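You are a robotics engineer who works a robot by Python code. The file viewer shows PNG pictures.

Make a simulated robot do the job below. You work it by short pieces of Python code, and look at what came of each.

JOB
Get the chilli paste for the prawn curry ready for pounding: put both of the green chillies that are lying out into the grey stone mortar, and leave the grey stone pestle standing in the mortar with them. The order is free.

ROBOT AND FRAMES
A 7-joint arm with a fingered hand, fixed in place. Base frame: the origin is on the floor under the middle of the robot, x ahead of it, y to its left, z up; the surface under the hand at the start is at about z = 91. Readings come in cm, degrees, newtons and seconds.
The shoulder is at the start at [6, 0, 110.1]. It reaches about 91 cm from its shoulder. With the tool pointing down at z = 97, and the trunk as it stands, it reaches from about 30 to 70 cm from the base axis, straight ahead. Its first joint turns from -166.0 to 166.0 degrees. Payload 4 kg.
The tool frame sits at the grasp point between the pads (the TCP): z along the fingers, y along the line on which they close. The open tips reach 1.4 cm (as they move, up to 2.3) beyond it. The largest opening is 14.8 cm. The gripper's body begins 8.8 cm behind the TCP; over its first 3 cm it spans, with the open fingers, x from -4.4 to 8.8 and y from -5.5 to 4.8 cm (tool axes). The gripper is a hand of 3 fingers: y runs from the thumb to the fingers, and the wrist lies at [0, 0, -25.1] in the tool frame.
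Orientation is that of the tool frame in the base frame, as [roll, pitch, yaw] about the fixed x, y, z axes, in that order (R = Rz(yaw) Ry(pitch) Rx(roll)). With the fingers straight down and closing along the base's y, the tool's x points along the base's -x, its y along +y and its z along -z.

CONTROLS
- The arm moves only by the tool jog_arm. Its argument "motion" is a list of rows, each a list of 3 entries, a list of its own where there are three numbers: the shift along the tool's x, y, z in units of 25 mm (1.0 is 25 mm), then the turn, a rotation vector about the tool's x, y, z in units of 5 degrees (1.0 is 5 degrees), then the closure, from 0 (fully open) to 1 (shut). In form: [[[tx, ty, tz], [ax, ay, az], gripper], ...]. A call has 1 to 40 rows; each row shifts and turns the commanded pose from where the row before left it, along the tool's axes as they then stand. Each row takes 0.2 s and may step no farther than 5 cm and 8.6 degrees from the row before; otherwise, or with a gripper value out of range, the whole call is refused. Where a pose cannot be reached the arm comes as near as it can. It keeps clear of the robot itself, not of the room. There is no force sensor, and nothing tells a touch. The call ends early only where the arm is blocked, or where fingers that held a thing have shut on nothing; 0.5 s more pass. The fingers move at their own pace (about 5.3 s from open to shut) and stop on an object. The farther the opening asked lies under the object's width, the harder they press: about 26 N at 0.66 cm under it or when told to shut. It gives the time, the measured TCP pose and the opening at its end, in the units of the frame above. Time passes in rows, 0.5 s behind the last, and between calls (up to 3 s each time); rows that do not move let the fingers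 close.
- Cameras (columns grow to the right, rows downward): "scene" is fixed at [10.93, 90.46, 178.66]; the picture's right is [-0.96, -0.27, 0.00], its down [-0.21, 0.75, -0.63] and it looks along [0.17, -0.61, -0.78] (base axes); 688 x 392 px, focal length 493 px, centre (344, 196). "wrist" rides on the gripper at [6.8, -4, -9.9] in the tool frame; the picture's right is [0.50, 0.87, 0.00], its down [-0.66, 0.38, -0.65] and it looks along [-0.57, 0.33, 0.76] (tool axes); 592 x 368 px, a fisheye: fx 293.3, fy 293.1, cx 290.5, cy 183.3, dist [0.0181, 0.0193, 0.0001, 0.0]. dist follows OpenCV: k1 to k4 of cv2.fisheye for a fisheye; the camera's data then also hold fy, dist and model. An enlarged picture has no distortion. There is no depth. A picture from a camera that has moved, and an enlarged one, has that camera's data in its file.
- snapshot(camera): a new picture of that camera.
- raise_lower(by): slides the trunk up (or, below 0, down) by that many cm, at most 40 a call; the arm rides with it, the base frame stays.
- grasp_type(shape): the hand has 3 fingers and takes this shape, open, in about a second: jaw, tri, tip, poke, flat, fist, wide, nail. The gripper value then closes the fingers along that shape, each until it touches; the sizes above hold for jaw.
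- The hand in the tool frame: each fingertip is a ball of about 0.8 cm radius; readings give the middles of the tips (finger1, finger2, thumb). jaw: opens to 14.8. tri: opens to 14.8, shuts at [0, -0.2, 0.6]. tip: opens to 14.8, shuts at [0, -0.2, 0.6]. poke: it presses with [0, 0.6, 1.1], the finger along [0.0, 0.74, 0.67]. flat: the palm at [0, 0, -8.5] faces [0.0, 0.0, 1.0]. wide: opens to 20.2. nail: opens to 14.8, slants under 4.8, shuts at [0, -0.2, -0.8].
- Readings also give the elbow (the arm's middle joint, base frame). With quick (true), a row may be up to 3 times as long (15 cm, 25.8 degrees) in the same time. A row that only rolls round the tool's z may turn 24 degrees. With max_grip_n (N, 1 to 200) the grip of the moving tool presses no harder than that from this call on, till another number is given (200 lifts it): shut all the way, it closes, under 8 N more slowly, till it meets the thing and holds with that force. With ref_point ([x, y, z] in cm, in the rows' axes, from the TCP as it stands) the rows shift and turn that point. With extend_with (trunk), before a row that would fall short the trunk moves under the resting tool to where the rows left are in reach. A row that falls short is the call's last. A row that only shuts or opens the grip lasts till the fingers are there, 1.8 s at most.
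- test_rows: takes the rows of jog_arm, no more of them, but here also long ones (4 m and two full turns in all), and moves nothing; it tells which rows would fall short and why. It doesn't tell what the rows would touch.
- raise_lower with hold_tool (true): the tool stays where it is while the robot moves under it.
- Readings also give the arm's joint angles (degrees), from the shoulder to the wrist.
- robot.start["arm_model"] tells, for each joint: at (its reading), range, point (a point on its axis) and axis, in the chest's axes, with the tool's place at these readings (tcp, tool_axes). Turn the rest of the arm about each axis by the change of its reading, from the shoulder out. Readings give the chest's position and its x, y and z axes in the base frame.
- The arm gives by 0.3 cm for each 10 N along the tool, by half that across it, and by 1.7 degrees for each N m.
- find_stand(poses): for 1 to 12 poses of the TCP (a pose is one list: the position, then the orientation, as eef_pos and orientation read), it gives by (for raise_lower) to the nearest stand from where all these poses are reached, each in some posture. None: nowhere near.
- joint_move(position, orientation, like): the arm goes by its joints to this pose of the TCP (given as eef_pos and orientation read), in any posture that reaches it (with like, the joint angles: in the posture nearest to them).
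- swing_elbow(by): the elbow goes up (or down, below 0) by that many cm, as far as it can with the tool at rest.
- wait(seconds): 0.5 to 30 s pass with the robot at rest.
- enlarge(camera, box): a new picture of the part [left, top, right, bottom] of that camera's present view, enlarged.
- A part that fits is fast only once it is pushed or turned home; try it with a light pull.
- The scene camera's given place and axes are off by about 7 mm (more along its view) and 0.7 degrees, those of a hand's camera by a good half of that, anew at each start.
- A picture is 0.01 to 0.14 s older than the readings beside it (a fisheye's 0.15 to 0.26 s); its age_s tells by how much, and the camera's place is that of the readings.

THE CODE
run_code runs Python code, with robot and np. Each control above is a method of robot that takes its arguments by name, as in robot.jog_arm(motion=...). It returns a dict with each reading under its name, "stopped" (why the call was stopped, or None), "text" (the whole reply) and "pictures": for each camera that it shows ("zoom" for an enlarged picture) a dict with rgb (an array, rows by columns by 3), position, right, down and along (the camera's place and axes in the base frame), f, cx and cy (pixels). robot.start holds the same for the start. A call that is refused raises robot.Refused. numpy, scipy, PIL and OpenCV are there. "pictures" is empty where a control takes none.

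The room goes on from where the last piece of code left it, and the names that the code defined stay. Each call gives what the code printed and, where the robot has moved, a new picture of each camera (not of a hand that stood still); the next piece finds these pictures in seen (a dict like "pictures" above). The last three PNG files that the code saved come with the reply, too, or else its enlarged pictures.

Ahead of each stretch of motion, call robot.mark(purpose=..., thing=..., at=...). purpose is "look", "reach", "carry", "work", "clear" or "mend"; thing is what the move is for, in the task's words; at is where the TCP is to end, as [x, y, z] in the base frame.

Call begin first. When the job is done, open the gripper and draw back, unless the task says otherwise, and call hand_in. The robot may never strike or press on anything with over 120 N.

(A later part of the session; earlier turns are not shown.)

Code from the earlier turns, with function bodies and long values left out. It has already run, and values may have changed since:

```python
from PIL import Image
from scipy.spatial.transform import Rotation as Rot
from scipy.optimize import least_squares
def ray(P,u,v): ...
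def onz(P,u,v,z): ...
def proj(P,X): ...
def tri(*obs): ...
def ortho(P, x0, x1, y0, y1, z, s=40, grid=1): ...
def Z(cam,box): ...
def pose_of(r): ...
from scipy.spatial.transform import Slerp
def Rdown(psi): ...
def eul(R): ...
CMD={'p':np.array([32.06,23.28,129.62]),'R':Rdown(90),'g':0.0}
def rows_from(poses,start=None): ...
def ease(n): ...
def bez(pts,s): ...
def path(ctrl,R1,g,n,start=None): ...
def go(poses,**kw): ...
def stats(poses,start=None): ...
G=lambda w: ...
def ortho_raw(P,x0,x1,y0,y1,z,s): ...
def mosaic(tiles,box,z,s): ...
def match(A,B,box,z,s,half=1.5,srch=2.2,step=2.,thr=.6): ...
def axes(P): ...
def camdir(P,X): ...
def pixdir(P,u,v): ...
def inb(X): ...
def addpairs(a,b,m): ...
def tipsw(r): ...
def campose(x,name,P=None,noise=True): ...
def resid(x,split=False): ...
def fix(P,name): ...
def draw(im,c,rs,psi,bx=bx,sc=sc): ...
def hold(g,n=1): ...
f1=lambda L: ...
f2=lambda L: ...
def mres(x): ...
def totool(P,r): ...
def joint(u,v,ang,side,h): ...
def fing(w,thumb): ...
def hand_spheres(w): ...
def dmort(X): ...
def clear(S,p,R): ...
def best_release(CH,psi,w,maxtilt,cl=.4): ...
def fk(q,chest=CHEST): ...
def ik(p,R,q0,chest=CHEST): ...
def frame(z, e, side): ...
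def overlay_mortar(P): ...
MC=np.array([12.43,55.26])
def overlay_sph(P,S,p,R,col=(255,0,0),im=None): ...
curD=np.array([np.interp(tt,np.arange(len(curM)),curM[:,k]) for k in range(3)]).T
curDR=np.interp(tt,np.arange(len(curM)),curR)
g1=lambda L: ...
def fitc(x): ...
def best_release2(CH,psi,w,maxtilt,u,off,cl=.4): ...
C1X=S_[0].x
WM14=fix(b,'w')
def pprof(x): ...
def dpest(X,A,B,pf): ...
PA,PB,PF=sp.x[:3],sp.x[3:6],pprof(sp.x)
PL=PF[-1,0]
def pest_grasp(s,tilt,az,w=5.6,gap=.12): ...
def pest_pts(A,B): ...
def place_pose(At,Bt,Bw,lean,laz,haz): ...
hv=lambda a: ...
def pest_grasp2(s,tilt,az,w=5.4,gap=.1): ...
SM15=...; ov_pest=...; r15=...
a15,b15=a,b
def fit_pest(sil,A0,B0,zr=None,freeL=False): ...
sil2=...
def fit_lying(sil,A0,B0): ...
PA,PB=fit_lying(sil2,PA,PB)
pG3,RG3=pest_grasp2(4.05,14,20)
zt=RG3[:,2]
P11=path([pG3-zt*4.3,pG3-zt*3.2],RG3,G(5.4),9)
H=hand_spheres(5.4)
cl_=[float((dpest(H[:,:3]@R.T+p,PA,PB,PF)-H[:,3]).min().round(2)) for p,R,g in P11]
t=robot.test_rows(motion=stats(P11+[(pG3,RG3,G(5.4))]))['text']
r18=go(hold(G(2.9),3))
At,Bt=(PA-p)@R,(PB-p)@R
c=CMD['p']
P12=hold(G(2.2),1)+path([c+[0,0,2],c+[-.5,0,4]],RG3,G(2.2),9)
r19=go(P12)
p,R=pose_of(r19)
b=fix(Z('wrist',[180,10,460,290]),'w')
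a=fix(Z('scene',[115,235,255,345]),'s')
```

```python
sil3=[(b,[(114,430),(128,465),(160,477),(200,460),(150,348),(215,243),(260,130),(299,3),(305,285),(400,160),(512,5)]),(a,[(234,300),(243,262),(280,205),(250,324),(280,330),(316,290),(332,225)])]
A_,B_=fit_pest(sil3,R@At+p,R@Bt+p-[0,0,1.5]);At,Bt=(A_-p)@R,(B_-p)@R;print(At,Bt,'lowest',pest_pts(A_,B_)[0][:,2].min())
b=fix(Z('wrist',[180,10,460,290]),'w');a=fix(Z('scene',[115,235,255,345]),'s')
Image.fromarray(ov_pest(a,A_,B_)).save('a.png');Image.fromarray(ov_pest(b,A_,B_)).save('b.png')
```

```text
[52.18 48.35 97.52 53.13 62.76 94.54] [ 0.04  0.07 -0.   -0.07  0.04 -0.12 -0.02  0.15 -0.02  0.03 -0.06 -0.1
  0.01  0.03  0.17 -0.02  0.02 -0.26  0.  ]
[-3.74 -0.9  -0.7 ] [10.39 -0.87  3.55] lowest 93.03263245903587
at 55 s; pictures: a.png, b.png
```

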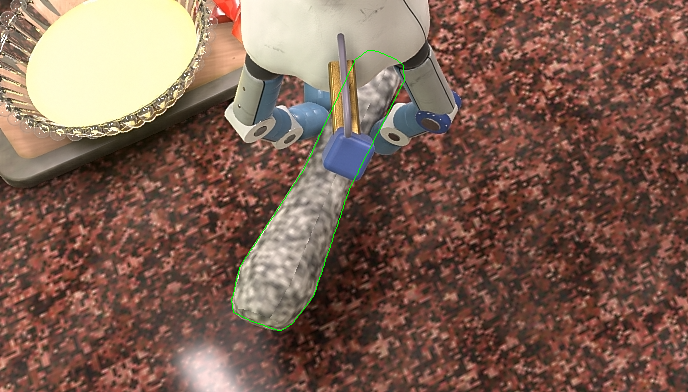

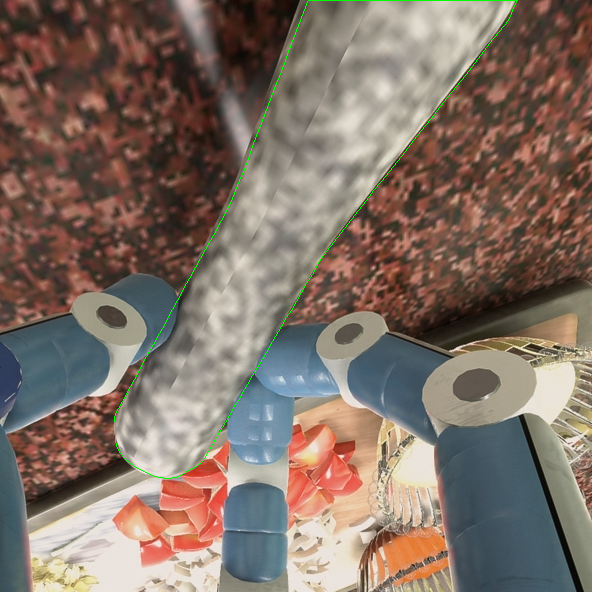

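```python
cl=np.array([(370,217),(345,228),(320,248),(290,268),(265,290),(250,306)]);ends=np.array([(394,212),(276,327)])
clw=np.array([(220,220),(270,220),(320,222),(370,232)]);endw=np.array([(178,214),(406,256)])
def fitc2(x):
    X=curD@Rot.from_rotvec(x[3:]).as_matrix().T+x[:3];r=[]
    for P,c_,e_ in ((SM15,cl,ends),(WM14,clw,endw)):
        uv=proj(P,X);r+=[np.min(np.linalg.norm(uv-c,axis=1)) for c in c_]+list(uv[0]-e_[0])+list(uv[-1]-e_[1])
    return r
s_=least_squares(fitc2,C1X);CX=curD@Rot.from_rotvec(s_.x[3:]).as_matrix().T+s_.x[:3];print(s_.cost,(CX-[*MC,93.5])[::6])
for laz in (125,135,145,155):
  for off,lean,zb in ((1.75,17.5,93.9),(2.0,16,94.2),(2.2,15,94.5)):
    Bw=np.r_[MC,zb]+off*hv(laz);l=np.radians(lean);Aw=Bw+PL*(np.sin(l)*hv(laz)+[0,0,np.cos(l)]);X,ss_=pest_pts(Aw,Bw);d=dmort(X)
    print(laz,off,lean,'head',d[ss_>11].min().round(2),'shaft',d[ss_<11].min().round(2),'chilli',(dpest(CX,Aw,Bw,PF)-curDR).min().round(2))
pH,RH=place_pose(At,Bt,np.r_[MC,103]+1.9*hv(137),8,137,150);print(pH,RH[:,2],eul(RH))
def path2(ctrl,R1,g,n,rpow=1.):
    P=path(ctrl,R1,g,n);sl=Slerp([0,1],Rot.from_matrix([CMD['R'],R1]));t=np.clip(np.arange(1,n+1)/n/rpow,0,1);e=t*t*(3-2*t)
    return [(p,sl(min(k,1)).as_matrix(),g) for (p,R,g),k in zip(P,e)]
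c=CMD['p'];P13=path2([c+[-8,-1,8],[28,54,114],pH+[5,-.5,1.5],pH],RH,CMD['g'],40,.92)
q=np.array(r19['joint angles'])
for p,R,g in P13[::3]:
    A_,B_=R@At+p,R@Bt+p;X,_=pest_pts(A_,B_);q,er=ik(p,R,q);print(p,'head',B_,'low',X[:,2].min().round(1),'mortar',np.abs(dmort(X)).min().round(1),'wrist',p-25*R[:,2],q.round(),round(er,1))
print(robot.test_rows(motion=stats(P13))['text'])
```

```text
203.5630527202996 [[-1.78 -1.29  2.04]
 [-1.44 -1.25  1.68]
 [-0.79 -1.08  1.07]
 [-0.01 -0.57  0.67]
 [ 0.84  0.35  0.64]
 [ 1.51  1.32  0.86]
 [ 1.91  2.24  1.37]
 [ 2.09  3.16  2.13]
 [ 1.94  3.78  2.99]
 [ 1.45  3.96  3.77]]
125 1.75 17.5 head 0.02 shaft 0.03 chilli 0.26
125 2.0 16 head 0.03 shaft 0.0 chilli 0.57
125 2.2 15 head 0.05 shaft -0.05 chilli 0.85
135 1.75 17.5 head 0.02 shaft 0.03 chilli 0.28
135 2.0 16 head 0.03 shaft 0.0 chilli 0.57
135 2.2 15 head 0.05 shaft -0.05 chilli 0.76
145 1.75 17.5 head 0.02 shaft 0.03 chilli 0.13
145 2.0 16 head 0.03 shaft 0.0 chilli 0.32
145 2.2 15 head 0.05 shaft -0.05 chilli 0.48
155 1.75 17.5 head 0.02 shaft 0.03 chilli -0.11
155 2.0 16 head 0.03 shaft 0.01 chilli 0.05
155 2.2 15 head 0.05 shaft -0.05 chilli 0.18
[  9.81  56.62 113.95] [-0.79  0.46 -0.42] [176.21  65.39 -34.27]
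[53.13 52.13 97.44] head [53.07 62.79 94.66] low 93.1 mortar 32.0 wrist [ 47.51  50.12 121.72] [-53.  68. -11.  25.   3.  76.  50.] 0.0
[52.22 52.04 98.31] head [52.67 62.64 95.34] low 93.9 mortar 31.1 wrist [ 47.55  50.73 122.83] [-52.  73. -11.  13.   4.  85.  53.] 0.2
[50.28 51.96 99.96] head [51.71 62.34 96.56] low 95.1 mortar 29.0 wrist [ 47.68  51.91 124.83] [-52.  71. -11.  13.   6.  91.  60.] 1.3
[ 47.39  52.   102.12] head [50.05 61.86 97.99] low 96.6 mortar 25.9 wrist [ 47.93  53.28 127.08] [-53.  69. -10.  13.   9.  98.  71.] 2.6
[ 43.68  52.22 104.5 ] head [47.57 61.15 99.36] low 98.1 mortar 22.3 wrist [ 48.22  54.39 128.99] [-53.  68.  -9.  13.  14. 105.  84.] 3.9
[ 39.34  52.63 106.9 ] head [ 44.14  60.22 100.53] low 99.5 mortar 18.8 wrist [ 48.29  54.78 130.15] [-53.  67.  -7.  13.  22. 112. 101.] 4.5
[ 34.57  53.18 109.15] head [ 39.76  59.13 101.47] low 100.6 mortar 16.1 wrist [ 47.71  54.19 130.39] [-49.  67.  24.  13.   6. 115. 123.] 4.0
[ 29.59  53.84 111.11] head [ 34.57  58.06 102.23] low 101.5 mortar 13.0 wrist [ 46.12  52.69 129.83] [-48.  68.  42.  14.   2. 115. 144.] 2.2
[ 24.65  54.55 112.67] head [ 28.9   57.19 102.85] low 102.3 mortar 8.3 wrist [ 43.39  50.6  128.75] [-43.  62.  45.  31.  11. 104. 160.] 0.0
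[ 20.01  55.23 113.74] head [ 23.23  56.62 103.3 ] low 102.9 mortar 4.2 wrist [ 39.78  48.41 127.44] [-34.  53.  47.  57.  21.  85. 167.] 0.0
[ 15.92  55.83 114.3 ] head [ 18.13  56.37 103.52] low 103.3 mortar 3.0 wrist [ 35.88  46.57 126.17] [-30.  47.  50.  72.  29.  72. 170.] 0.0
[ 12.67  56.28 114.38] head [ 14.15  56.35 103.46] low 103.3 mortar 3.9 wrist [ 32.45  45.41 125.12] [-28.  44.  52.  82.  35.  63. 172.] 0.0
[ 10.56  56.54 114.13] head [ 11.78  56.48 103.18] low 103.0 mortar 3.9 wrist [ 30.23  45.14 124.52] [-28.  43.  53.  86.  38.  58. 171.] 0.0
[  9.81  56.62 113.95] head [ 11.04  56.56 103.  ] low 102.8 mortar 3.4 wrist [ 29.49  45.22 124.33] [-28.  42.  53.  87.  38.  57. 171.] 0.0
40 rows; max step 1.7987844948200837 max turn 5.700674436592558
would fall short: row 4, 5, 6, 7, 8, 9, 10, 11, 12, 14 (row 4: the arm is stretched; short by 0.4 cm and 1.0 degrees; another posture of the arm reaches the last pose; with extend_with the robot looks for a place from which the rows are in reach)
fingertips at the last pose, as now bent (base frame): [[9.5, 55.5, 113.4], [9.2, 55.7, 114.4], [10.7, 59.0, 113.6]]
at 55 s; pictures: scene, wrist
```

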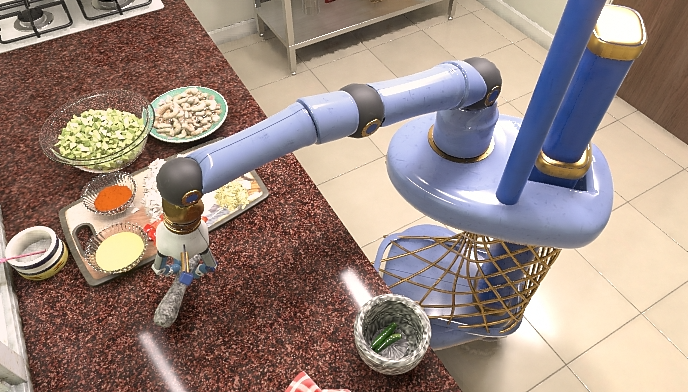

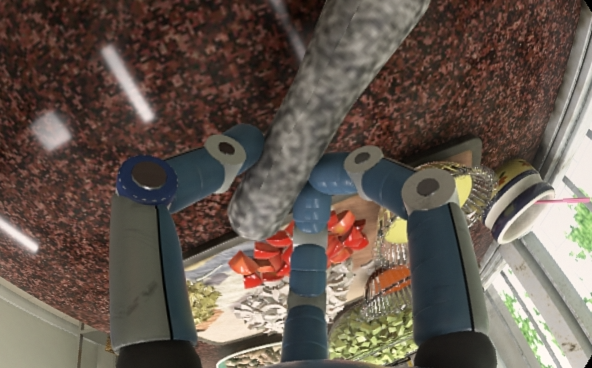

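```python
LAZ=130
pH,RH=place_pose(At,Bt,np.r_[MC,103]+1.7*hv(LAZ),8,LAZ,145)
qa=np.array(r19['joint angles']);qb,er=ik(pH,RH,np.array([-60,30,0,92,70,62,148.]));print(pH,qb,er)
def jpath(qa,qb,pE,RE,g,n,lift=0):
    pa,Ra,_=fk(qa);pb,Rb,_=fk(qb);out=[]
    ra=Rot.from_matrix(CMD['R']@Ra.T).as_rotvec();rb=Rot.from_matrix(RE@Rb.T).as_rotvec()
    for e in ease(n):
        p,R,_=fk(qa+(qb-qa)*e);R=(Rot.from_rotvec(ra*(1-e)+rb*e)*Rot.from_matrix(R)).as_matrix()
        out.append((p+(CMD['p']-pa)*(1-e)+(pE-pb)*e+[0,0,lift*6.75*e*e*(1-e)],R,g))
    return out
P13=jpath(qa,qb,pH,RH,CMD['g'],40,lift=5.5)
q=qa
for p,R,g in P13[::3]:
    A_,B_=R@At+p,R@Bt+p;X,_=pest_pts(A_,B_);q,er=ik(p,R,q);print(p,'head',B_,'low',X[:,2].min().round(1),'mortar',np.abs(dmort(X)).min().round(1),'wrist',p-25*R[:,2],q.round(),round(er,1))
print(robot.test_rows(motion=stats(P13))['text'])
```

```text
[ 10.16  56.77 113.95] [-60.47  29.12   2.68  91.5   70.71  70.95 156.32] 0.00015915867306647707
[53.11 52.17 97.38] head [53.05 62.83 94.63] low 93.1 mortar 32.0 wrist [ 47.49  50.07 121.65] [-53.  67. -11.  26.   3.  75.  50.] 0.0
[52.06 52.55 97.42] head [52.4  63.28 94.95] low 93.4 mortar 30.9 wrist [ 47.29  50.04 121.83] [-53.  66. -10.  27.   5.  75.  52.] 0.0
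[49.84 53.32 97.73] head [51.06 64.09 95.74] low 94.1 mortar 28.3 wrist [ 46.82  49.98 122.32] [-53.  64.  -9.  30.   8.  75.  58.] 0.0
[46.57 54.35 98.67] head [49.1  64.95 97.05] low 95.3 mortar 24.5 wrist [ 46.03  49.85 123.25] [-53.  61.  -7.  34.  12.  76.  67.] 0.0
[ 42.42  55.5  100.45] head [46.5  65.6  98.81] low 97.1 mortar 20.0 wrist [ 44.85  49.64 124.63] [-54.  58.  -5.  39.  18.  77.  77.] 0.0
[ 37.62  56.58 103.07] head [ 43.2   65.79 100.77] low 99.3 mortar 15.2 wrist [ 43.28  49.31 126.31] [-54.  53.  -3.  45.  24.  78.  90.] 0.0
[ 32.47  57.45 106.23] head [ 39.15  65.42 102.58] low 101.2 mortar 11.8 wrist [ 41.32  48.83 127.96] [-55.  49.  -2.  51.  31.  78. 103.] 0.0
[ 27.33  57.99 109.44] head [ 34.37  64.46 103.97] low 102.8 mortar 11.3 wrist [ 39.07  48.18 129.2 ] [-56.  44.  -0.  57.  39.  78. 117.] 0.0
[ 22.51  58.17 112.14] head [ 29.09  63.02 104.76] low 103.8 mortar 10.0 wrist [ 36.67  47.37 129.69] [-56.  39.   1.  65.  46.  77. 129.] 0.0
[ 18.29  58.03 113.93] head [ 23.73  61.3  104.93] low 104.2 mortar 6.4 wrist [ 34.29  46.43 129.24] [-57.  35.   3.  72.  53.  75. 140.] 0.0
[ 14.85  57.67 114.67] head [ 18.82  59.54 104.57] low 104.1 mortar 3.8 wrist [ 32.14  45.47 127.99] [-57.  32.   4.  80.  59.  73. 148.] 0.0
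[ 12.3   57.25 114.6 ] head [ 14.86  58.01 103.91] low 103.6 mortar 3.7 wrist [ 30.4   44.61 126.34] [-58.  30.   5.  86.  64.  71. 153.] 0.0
[ 10.72  56.91 114.18] head [ 12.27  56.95 103.27] low 103.1 mortar 3.8 wrist [ 29.24  43.99 124.9 ] [-58.  29.   6.  90.  68.  70. 156.] 0.0
[ 10.16  56.77 113.95] head [ 11.34  56.56 103.  ] low 102.8 mortar 3.5 wrist [ 28.82  43.75 124.31] [-58.  29.   6.  91.  69.  70. 157.] 0.0
40 rows; max step 2.0613394809298247 max turn 5.683182679863117
every row is in reach
fingertips at the last pose, as now bent (base frame): [[9.7, 55.7, 113.4], [9.5, 56.0, 114.4], [11.3, 59.1, 113.6]]
at 55 s; pictures: scene, wrist
```

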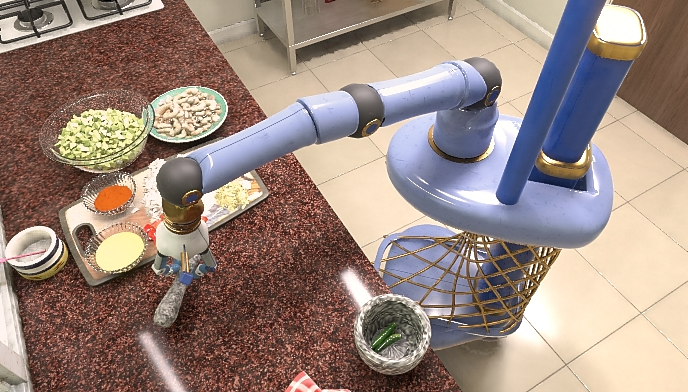

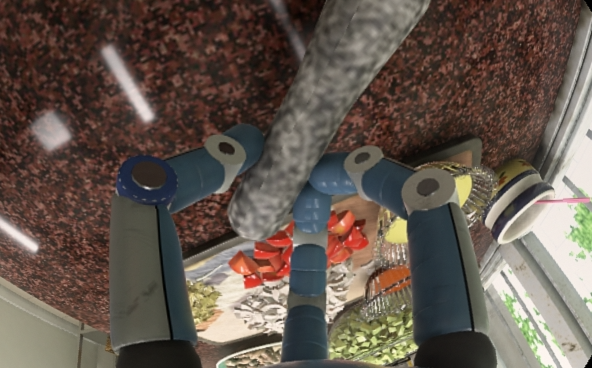

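```python
gy=np.array([R[2,1] for p,R,g in P13]);print(gy[::4])
if abs(gy).max()<.4:
    robot.mark(purpose='carry',thing='grey stone pestle',at=[9.1,57.9,104.4])
    r20=go(P13);p,R=pose_of(r20)
    b=fix(Z('wrist',[200,0,480,280]),'w');a=fix(Z('scene',[310,250,470,385]),'s')
    Image.fromarray(ov_pest(a,R@At+p,R@Bt+p)).save('a.png');Image.fromarray(ov_pest(b,R@At+p,R@Bt+p)).save('b.png')
```

```text
[ 0.22  0.16  0.01 -0.2  -0.41 -0.53 -0.5  -0.34 -0.15 -0.  ]
at 55 s; pictures: none, as the robot has not moved
```

```python
robot.mark(purpose='carry',thing='grey stone pestle',at=[9.1,57.9,104.4])
r20=go(P13);p,R=pose_of(r20)
b=fix(Z('wrist',[200,0,480,280]),'w');a=fix(Z('scene',[310,250,470,385]),'s')
Image.fromarray(ov_pest(a,R@At+p,R@Bt+p)).save('a.png');Image.fromarray(ov_pest(b,R@At+p,R@Bt+p)).save('b.png')
```

```text
t: 63.6
eef_pos: [10.17, 56.69, 113.97]
orientation: [175.2, 65.2, -40.1]
width: 3.21
shape: jaw
fingertips: [[0.66, 0.92, -0.04], [-0.63, 0.91, 0.02], [0.0, -2.71, 0.5]]
joint angles: [-57.6, 29.3, 6.5, 91.4, 69.0, 69.6, 157.0]
elbow: [16.22, 16.53, 137.7]
joints allow a turn about the tool's z of: [10.0, -360.0]
trunk travel left (down, up): [-53.6, 5.4]
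chest position: [0.08, 0.1, 109.95]
chest axes: [[1.0, 0.0, 0.0], [0.0, 1.0, -0.0004], [0.0, 0.0004, 1.0]]
stopped None cmd [ 10.16  56.77 113.95] [175.52  65.44 -39.82]
at 64 s; pictures: scene, wrist, a.png, b.png
```

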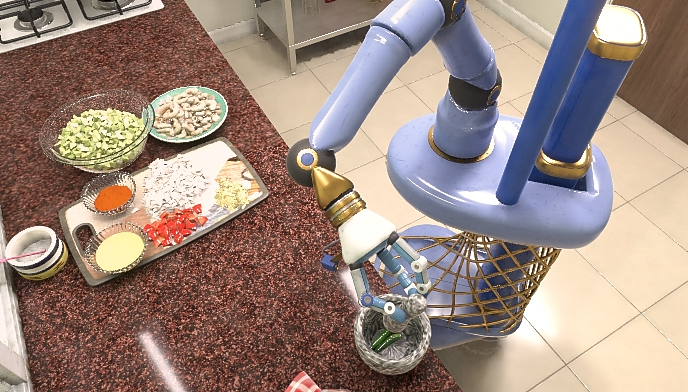

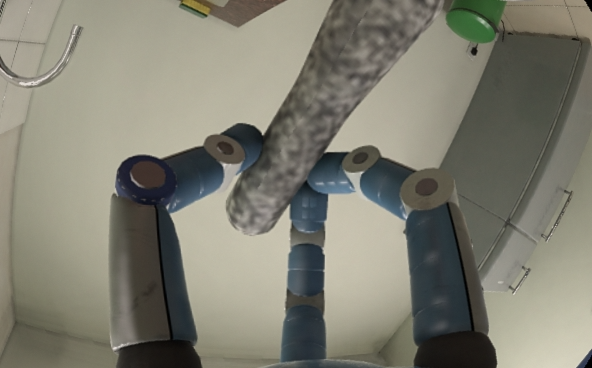

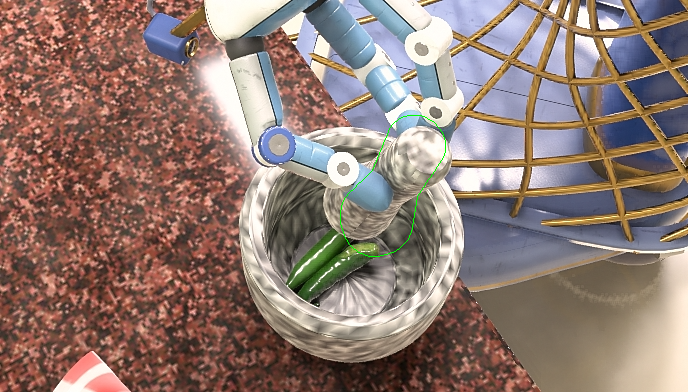

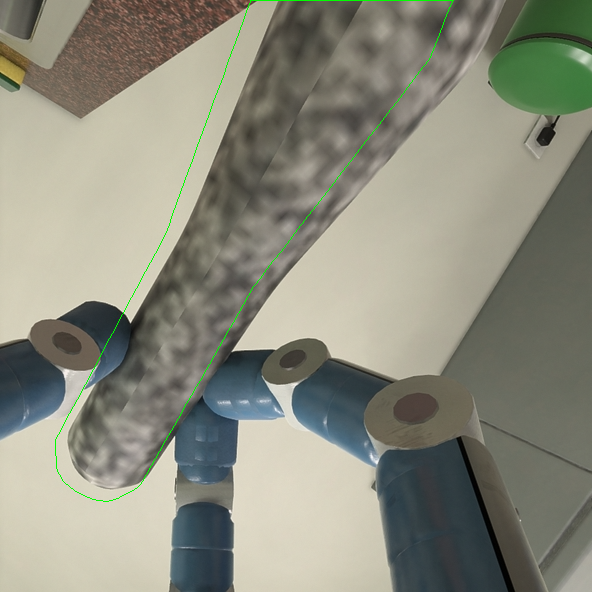

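```python
sil4=[(b,[(69,440),(82,474),(115,489),(148,472),(100,382),(187,222),(232,110),(273,4),(260,305),(370,170),(470,57),(498,5)]),(a,[(417,125),(449,155),(438,181),(397,133),(324,205),(335,232),(362,241),(388,222)])]
A_,B_=fit_pest(sil4,R@At+p,R@Bt+p);At,Bt=(A_-p)@R,(B_-p)@R;print(At,Bt)
up=(A_-B_)/PL;print('lean',np.degrees(np.arccos(up[2])),np.degrees(np.arctan2(up[1],up[0])),'head off',B_[:2]-MC)
b=fix(Z('wrist',[200,0,480,280]),'w');a=fix(Z('scene',[335,280,450,370]),'s')
Image.fromarray(ov_pest(a,A_,B_)).save('a.png');Image.fromarray(ov_pest(b,A_,B_)).save('b.png')
for lean,off,zb in ((17.5,1.7,93.9),):
  for haz in (140,145,150):
    pp,RR=place_pose(At,Bt,np.r_[MC,zb]+off*hv(LAZ),lean,LAZ,haz);X,ss_=pest_pts(RR@At+pp,RR@Bt+pp);d=dmort(X)
    cam=RR@np.array([7.4,-4.6,-10.5])+pp
    print(haz,pp,RR[:,2],'head',d[ss_>11].min().round(2),'shaft',d[ss_<11].min().round(2),'hand',[float(clear(hand_spheres(w),pp,RR).min().round(2)) for w in (3.5,5,5.6,6.5)],'cam',cam,np.linalg.norm(cam[:2]-MC),ik(pp,RR,np.array(r20['joint angles']))[0])
```

```text
[  9.52  58.1  117.11  12.69  55.44 102.95] [ 0.05  0.1   0.13 -0.03 -0.15 -0.09 -0.11 -0.1   0.05  0.02  0.06 -0.02
 -0.17 -0.14  0.16  0.04  0.02  0.16  0.19 -0.08  0.  ]
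[-3.44 -0.66 -0.1 ] [11.15 -0.84  2.08]
lean 16.29319338247713 139.9702650921922 head off [0.26 0.18]
140 [  8.98  58.4  104.88] [-0.69  0.58 -0.43] head 0.02 shaft 0.08 hand [1.92, 1.43, 1.23, 0.93] cam [ 21.43  53.34 102.51] 9.203163165873246 [-59.62  35.38   7.51  98.47  76.91  58.68 146.9 ]
145 [  9.04  58.39 104.89] [-0.74  0.52 -0.43] head 0.02 shaft 0.08 hand [2.03, 1.56, 1.37, 1.09] cam [ 21.79  54.23 102.36] 9.418250332161104 [-59.36  38.1    7.32  93.58  72.51  63.35 149.88]
150 [  9.11  58.39 104.9 ] [-0.78  0.45 -0.42] head 0.02 shaft 0.08 hand [2.13, 1.69, 1.51, 1.26] cam [ 22.08  55.16 102.2 ] 9.65446452261223 [-59.33  41.02   7.11  88.36  68.76  68.22 152.54]
at 64 s; pictures: a.png, b.png
```

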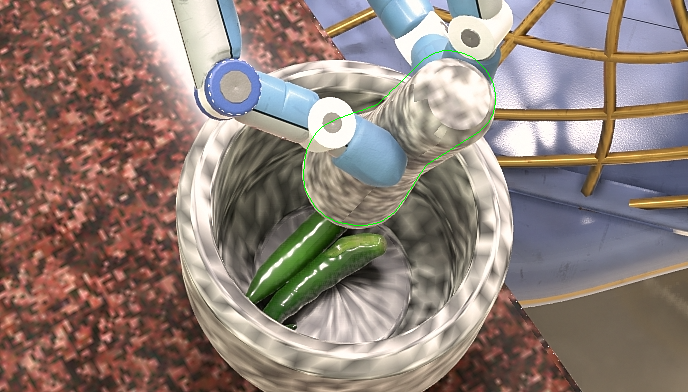

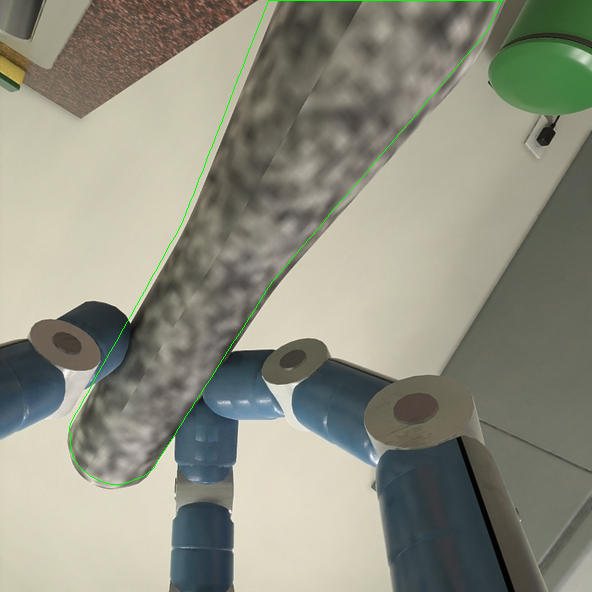

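```python
def fit_inhand(sil,p,R,At0,Bt0):
    G_=[]
    for P,L in sil:
        rays=[]
        for u_,v_ in L:
            o,d=ray(P,u_,v_);t0=(R@(At0+Bt0)/2+p-o)@d;rays.append(o+d*np.linspace(t0-10,t0+10,500)[:,None])
        G_.append(np.array(rays))
    def f(x):
        A,B=R@x[:3]+p,R@x[3:6]+p;e=(x[3:6]-x[:3])/PL;s0=-x[0]/e[0];c=x[:3]+e*s0
        return np.r_[dpest(G_[0].reshape(-1,3),A,B,PF).reshape(len(G_[0]),-1).min(1),dpest(G_[1].reshape(-1,3),A+x[6:],B+x[6:],PF).reshape(len(G_[1]),-1).min(1),5*(np.linalg.norm(x[3:6]-x[:3])-PL),x[6:]*.25,(s0-4)*.4,(c[1]+.8)*.4]
    s=least_squares(f,np.r_[At0,Bt0,0,0,0]);print(s.x,s.fun);return s.x[:3],s.x[3:6],s.x[6:]
At,Bt,doff=fit_inhand(sil4,p,R,At,Bt)
pP,RP=place_pose(At,Bt,np.r_[MC,93.9]+1.65*hv(LAZ),17.5,LAZ,145);pP=pP-doff*.7;print(pP,eul(RP))
tg=pP+[0,0,.8];c=CMD['p']
P14=path([np.r_[tg[:2],110.5],np.r_[tg[:2],108],tg],RP,CMD['g'],14)
cl_=[float(np.abs(dmort(pest_pts(R_@At+p_+doff*.7,R_@Bt+p_+doff*.7)[0])).min().round(2)) for p_,R_,g in P14];print(cl_)
t=robot.test_rows(motion=stats(P14))['text'];print(t)
if 'every row is in reach' in t and np.linalg.norm(doff)<.6:
    r21=go(P14);p,R=pose_of(r21)
    b=fix(Z('wrist',[200,0,480,280]),'w');a=fix(Z('scene',[335,290,450,380]),'s')
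    a_=dict(a);a_['rgb']=overlay_mortar(a);b_=dict(b);b_['rgb']=overlay_mortar(b)
    Image.fromarray(ov_pest(a_,R@At+p+doff,R@Bt+p+doff)).resize((1376,784),Image.BICUBIC).save('a.png');Image.fromarray(ov_pest(b_,R@At+p,R@Bt+p)).save('b.png')
```

```text
[-3.84 -0.57  0.08 10.75 -0.63  2.26  0.43  0.21 -0.14] [ 0.01 -0.01  0.02 -0.05 -0.09 -0.04 -0.04 -0.01  0.02 -0.08 -0.03  0.01
 -0.01 -0.01  0.07  0.06 -0.06 -0.    0.04 -0.09 -0.    0.11  0.05 -0.03
 -0.05  0.09]
[  9.1   58.08 104.68] [170.18  64.13 -46.  ]
[4.28, 3.97, 3.5, 2.95, 2.38, 1.79, 1.21, 0.92, 0.72, 0.56, 0.44, 0.35, 0.28, 0.27]
14 rows; max step 0.9287916519813855 max turn 0.31396194557703105
every row is in reach
fingertips at the last pose, as now bent (base frame): [[8.7, 57.1, 105.0], [8.3, 57.5, 106.0], [10.3, 60.4, 105.0]]
t: 66.7
eef_pos: [9.1, 58.09, 105.2]
orientation: [170.4, 64.1, -45.6]
width: 3.29
shape: jaw
fingertips: [[0.66, 0.92, -0.04], [-0.63, 0.91, 0.02], [0.0, -2.71, 0.5]]
joint angles: [-58.5, 37.5, 8.1, 93.8, 71.7, 63.4, 149.8]
elbow: [17.9, 20.21, 134.44]
joints allow a turn about the tool's z of: [20.0, -360.0]
trunk travel left (down, up): [-53.6, 5.4]
chest position: [0.09, 0.1, 109.95]
chest axes: [[1.0, 0.0, -0.0001], [0.0, 1.0, -0.0004], [0.0001, 0.0004, 1.0]]
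stopped None cmd [  9.1   58.08 105.48] [170.18  64.13 -46.  ]
at 67 s; pictures: scene, wrist, a.png, b.png
```

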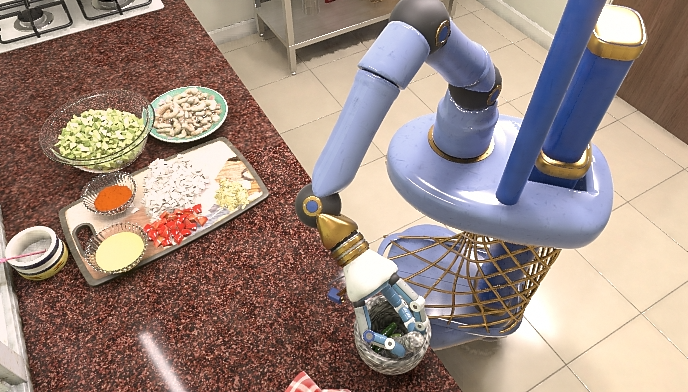

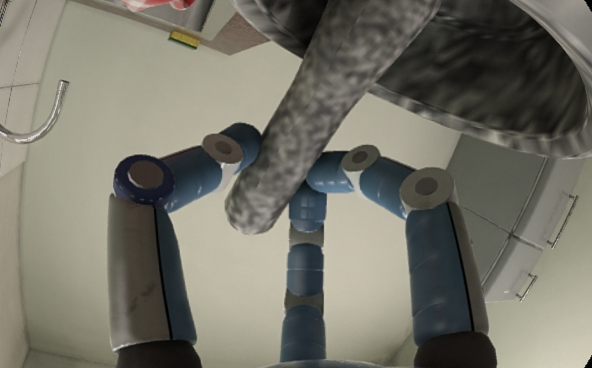

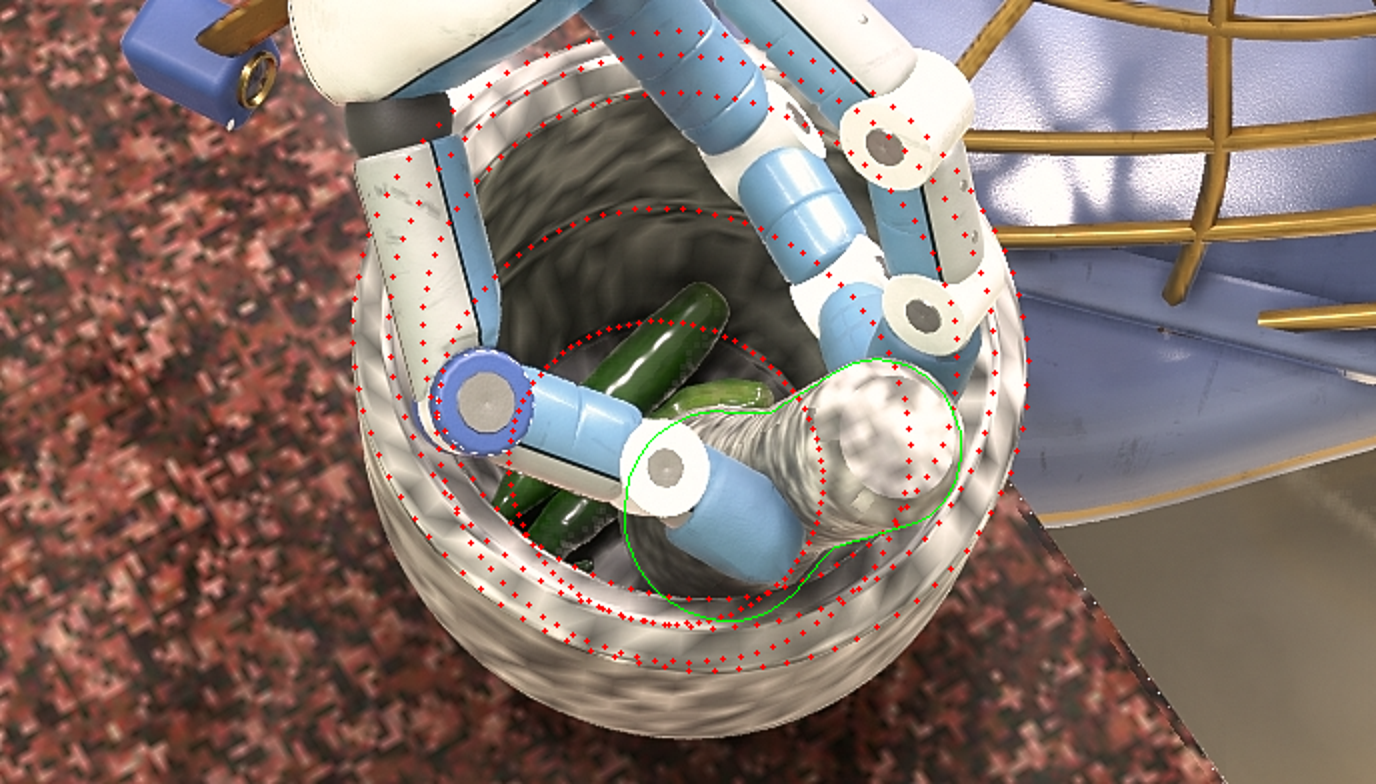

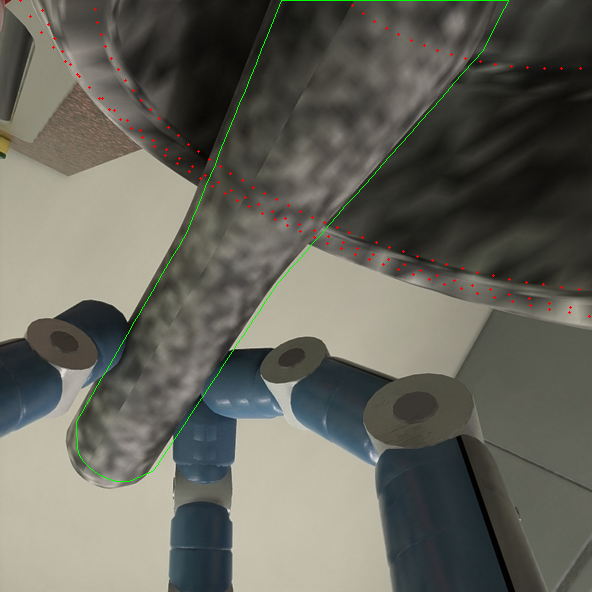

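```python
b=fix(Z('wrist',[200,0,480,280]),'w');b2=fix(Z('wrist',[350,0,590,180]),'w');b3=fix(Z('wrist',[220,0,400,120]),'w')
print(b['position'],R@np.array([6.97,-4.64,-10.08])+p)
b_=dict(b);b_['rgb']=overlay_mortar(b)
def br(im): return (255*(im/255.)**.6).astype(np.uint8)
Image.fromarray(br(ov_pest(b_,R@At+p,R@Bt+p))).resize((1184,1184),Image.BICUBIC).save('a.png')
Image.fromarray(br(overlay_mortar(b2))).resize((1184,1184),Image.BICUBIC).save('b.png')
wf=fix(robot.snapshot(camera='wrist')['pictures']['wrist'],'w')
Image.fromarray(br(overlay_mortar(wf))[:200,200:]).resize((1568,800),Image.BICUBIC).save('c.png')
```

```text
[ 21.24  54.3  103.13] [ 21.47  54.4  102.93]
at 67 s; pictures: a.png, b.png, c.png
```

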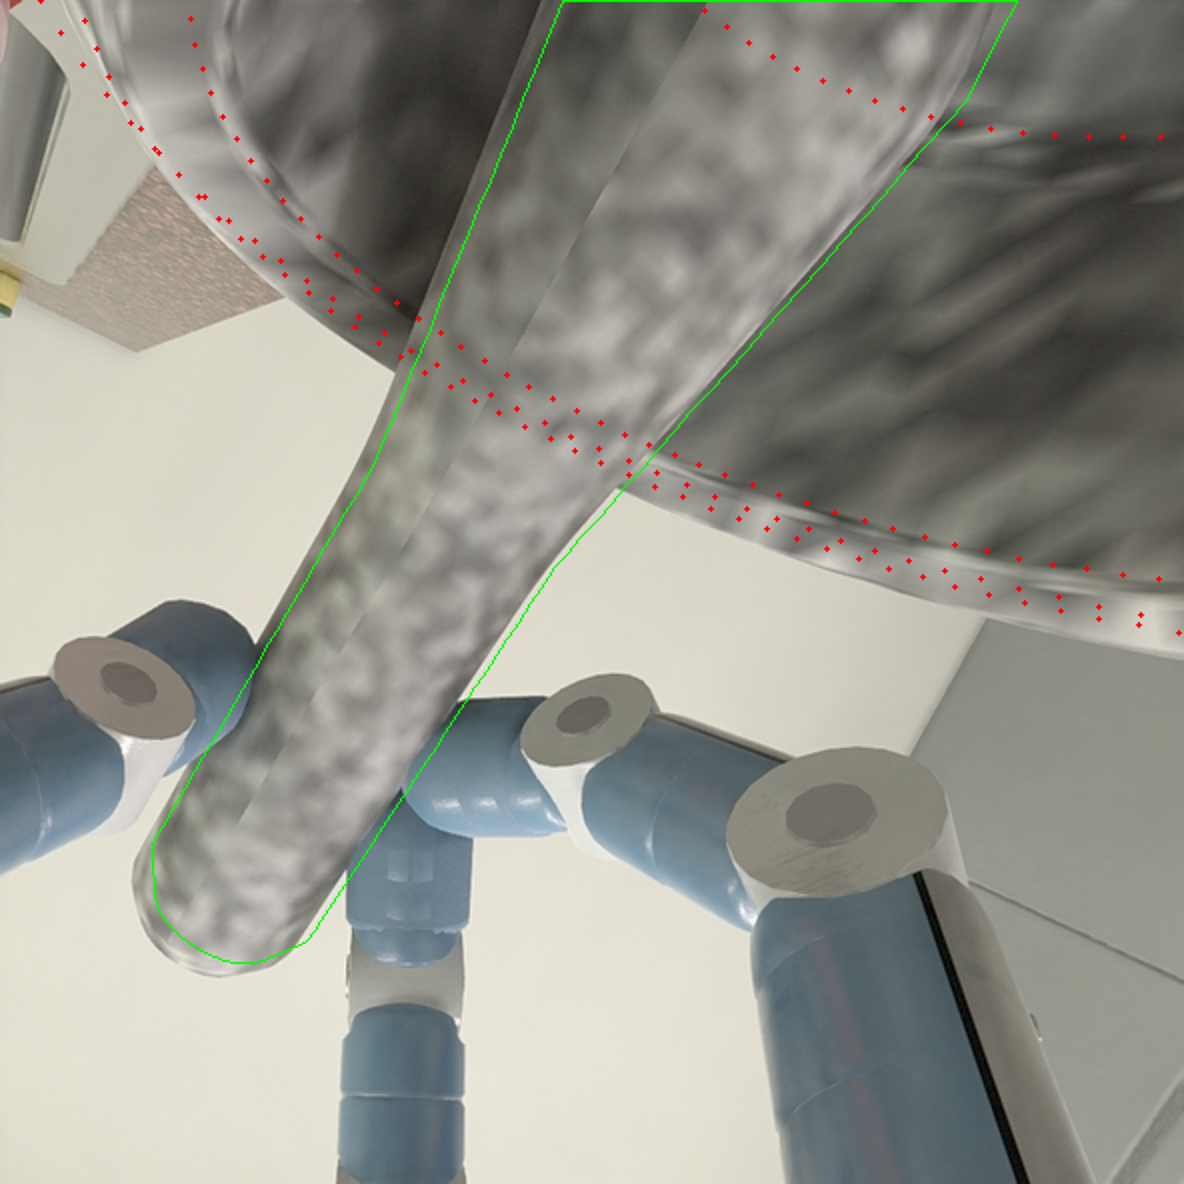

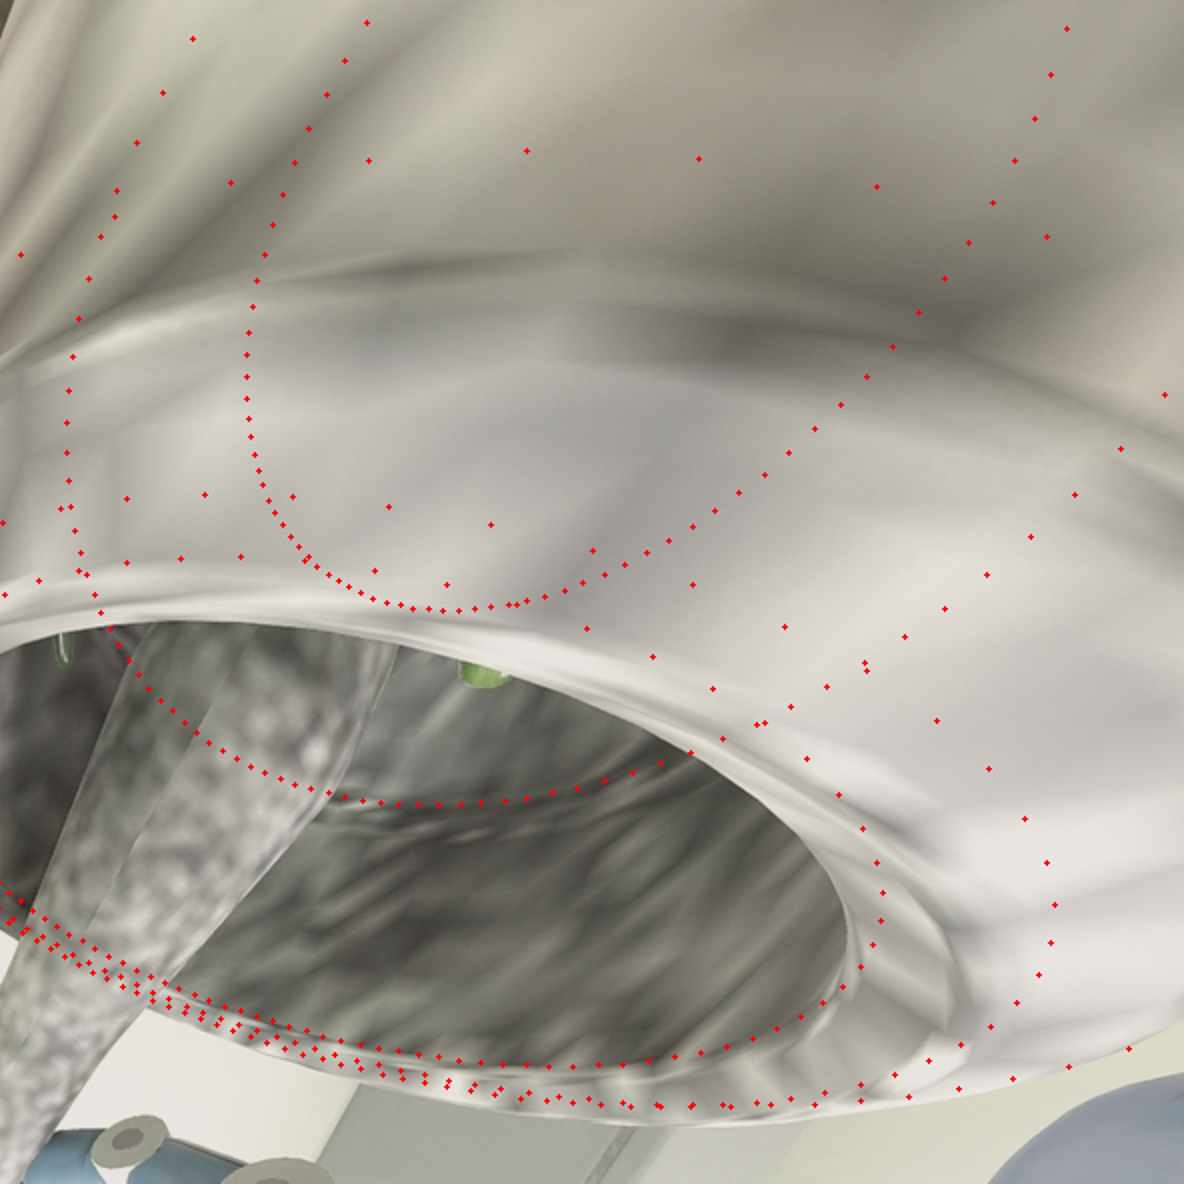

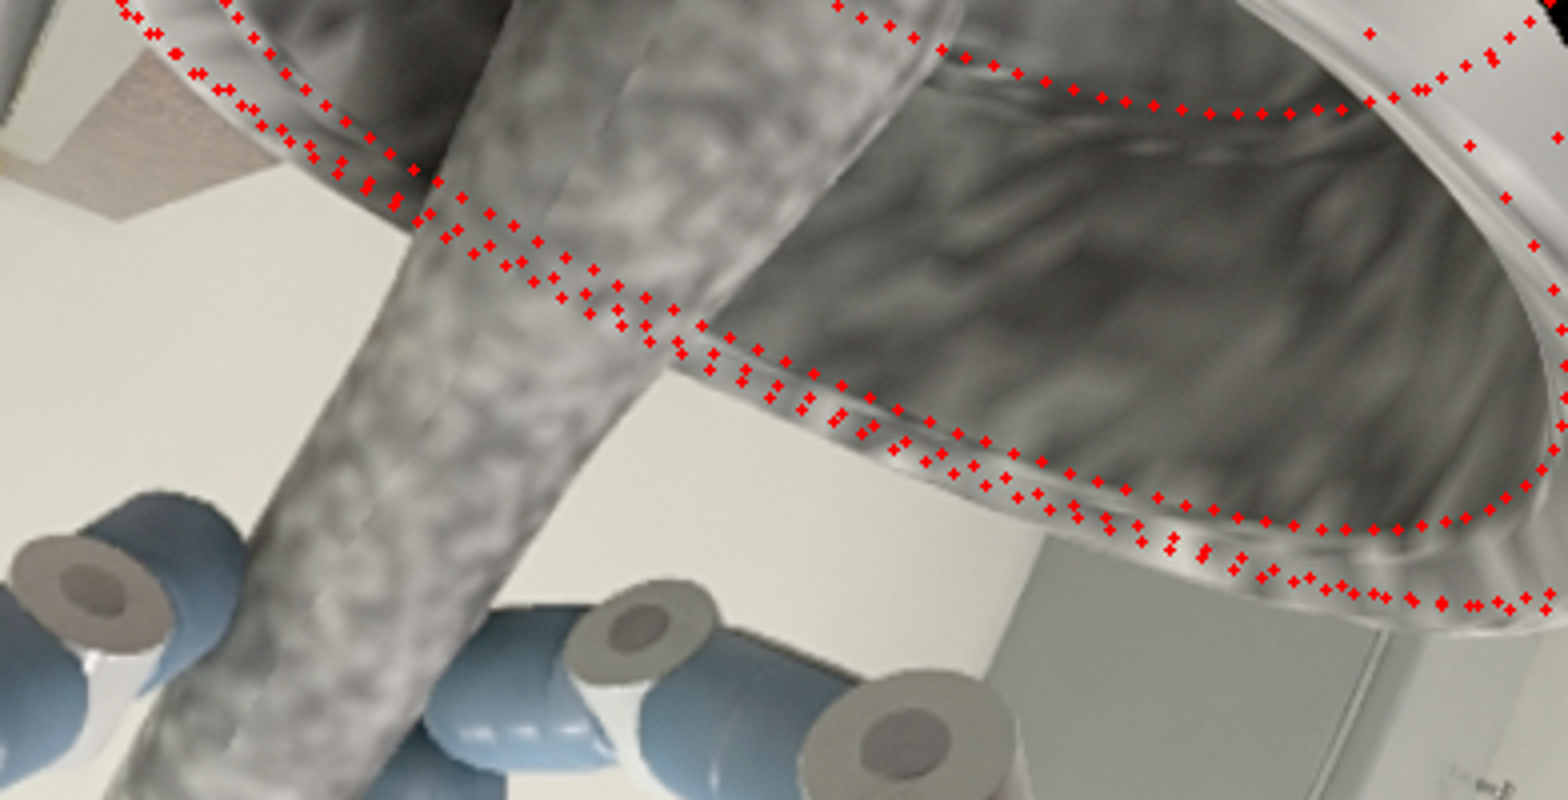

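```python
rim=[(b,np.array([(285,210),(380,300),(660,462),(850,532),(1020,575),(1170,596)])/2),(b2,np.array([(20,648),(200,621),(400,645),(600,712),(780,820),(848,930),(500,1072),(720,1055),(830,990)])/2)]
def shift(P,d,rv=(0,0,0)):
    Q=dict(P);M=Rot.from_rotvec(rv,degrees=True).as_matrix();Q['position']=P['position']+d
    for k in ('right','down','along'): Q[k]=M@P[k]
    return Q
an=np.linspace(0,6.283,1500);RC=np.c_[MC[0]+5.14*np.cos(an),MC[1]+5.14*np.sin(an),np.full(1500,100.03)]
def fr(x):
    r=[]
    for P,L in rim:
        for u_,v_ in L:
            o,d=ray(shift(P,x[:3],x[3:]),u_,v_);v=RC-o;dist=np.linalg.norm(v-np.outer(v@d,d),axis=1).min()
            r.append(dist*np.sign(np.linalg.norm((o+d*(100.03-o[2])/d[2])[:2]-MC)-5.14))
    return np.r_[r,x[3:]*.15]
sr=least_squares(fr,np.zeros(6),diff_step=1e-3);print(sr.x,sr.fun)
bb=shift(b,sr.x[:3],sr.x[3:])
sil5=[(bb,np.array([(132,880),(160,945),(222,976),(290,945),(200,757),(365,450),(455,218),(540,8),(515,610),(735,340),(935,115),(992,10)])/2),
      (a,np.array([(878,359),(960,440),(935,512),(810,385),(770,410),(700,408),(830,549),(625,530)])/2)]
A_,B_=fit_pest(sil5,R@At+p,R@Bt+p);up=(A_-B_)/PL
print('lean',np.degrees(np.arccos(up[2])),np.degrees(np.arctan2(up[1],up[0])),'head off',B_[:2]-MC,np.linalg.norm(B_[:2]-MC))
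for dz in (0,.2,.4,.6):
    X,ss_=pest_pts(A_-[0,0,dz],B_-[0,0,dz]);d=dmort(X);print(dz,'low',X[:,2].min().round(2),'head',d[ss_>11].min().round(2),'shaft',d[ss_<11].min().round(2),'chilli',(dpest(CX,A_-[0,0,dz],B_-[0,0,dz],PF)-curDR).min().round(2))
print('tail',tri((shift(b2,sr.x[:3],sr.x[3:]),32,330),(SM15,277,327)))
```

```text
[ 0.32  0.11 -0.06 -0.13 -0.08 -0.02] [ 0.01 -0.01 -0.01  0.02  0.03 -0.01 -0.    0.   -0.   -0.01  0.01  0.01
 -0.02 -0.03  0.   -0.02 -0.01 -0.  ]
[  8.64  60.08 108.74  11.56  56.66  94.7 ] [ 0.04 -0.01  0.03 -0.04 -0.11 -0.03 -0.   -0.02  0.03 -0.06 -0.03  0.01
 -0.03 -0.04  0.03  0.01 -0.01  0.03  0.02  0.01  0.  ]
lean 17.743798548100173 130.55285069527088 head off [-0.87  1.4 ] 1.6526335134272123
0 low 94.31 head 0.46 shaft 0.25 chilli 0.59
0.2 low 94.11 head 0.44 shaft 0.21 chilli 0.45
0.4 low 93.91 head 0.34 shaft 0.17 chilli 0.32
0.6 low 93.71 head 0.21 shaft 0.14 chilli 0.22
tail (array([13.39, 59.21, 97.58]), [0.02, 0.02])
at 67 s; pictures: none, as the robot has not moved
```

```python
tg=CMD['p']+[0,0,-.85]+.1*hv(LAZ)
r22=go(path([tg],CMD['R'],CMD['g'],6))
b=fix(Z('wrist',[200,0,480,280]),'w');a=fix(Z('scene',[335,290,450,380]),'s')
dd=np.array([0,0,-.82])+.1*hv(LAZ)
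a_=dict(a);a_['rgb']=overlay_mortar(a)
Image.fromarray(ov_pest(a_,A_+dd,B_+dd)).resize((1376,784),Image.BICUBIC).save('a.png');Image.fromarray(np.hstack([br(bb['rgb']),br(b['rgb'])])).save('b.png')
```

```text
t: 68.1
eef_pos: [8.98, 58.02, 104.47]
orientation: [170.5, 64.1, -45.6]
width: 3.3
shape: jaw
fingertips: [[0.66, 0.92, -0.04], [-0.63, 0.91, 0.02], [0.0, -2.71, 0.5]]
joint angles: [-58.4, 38.2, 8.3, 94.2, 72.1, 62.9, 148.7]
elbow: [17.73, 20.26, 134.15]
joints allow a turn about the tool's z of: [20.0, -360.0]
trunk travel left (down, up): [-53.6, 5.4]
chest position: [0.09, 0.1, 109.95]
chest axes: [[1.0, 0.0, -0.0001], [0.0, 1.0, -0.0004], [0.0001, 0.0004, 1.0]]
stopped None cmd [  9.03  58.16 104.63] [170.18  64.13 -46.  ]
at 68 s; pictures: scene, wrist, a.png, b.png
```

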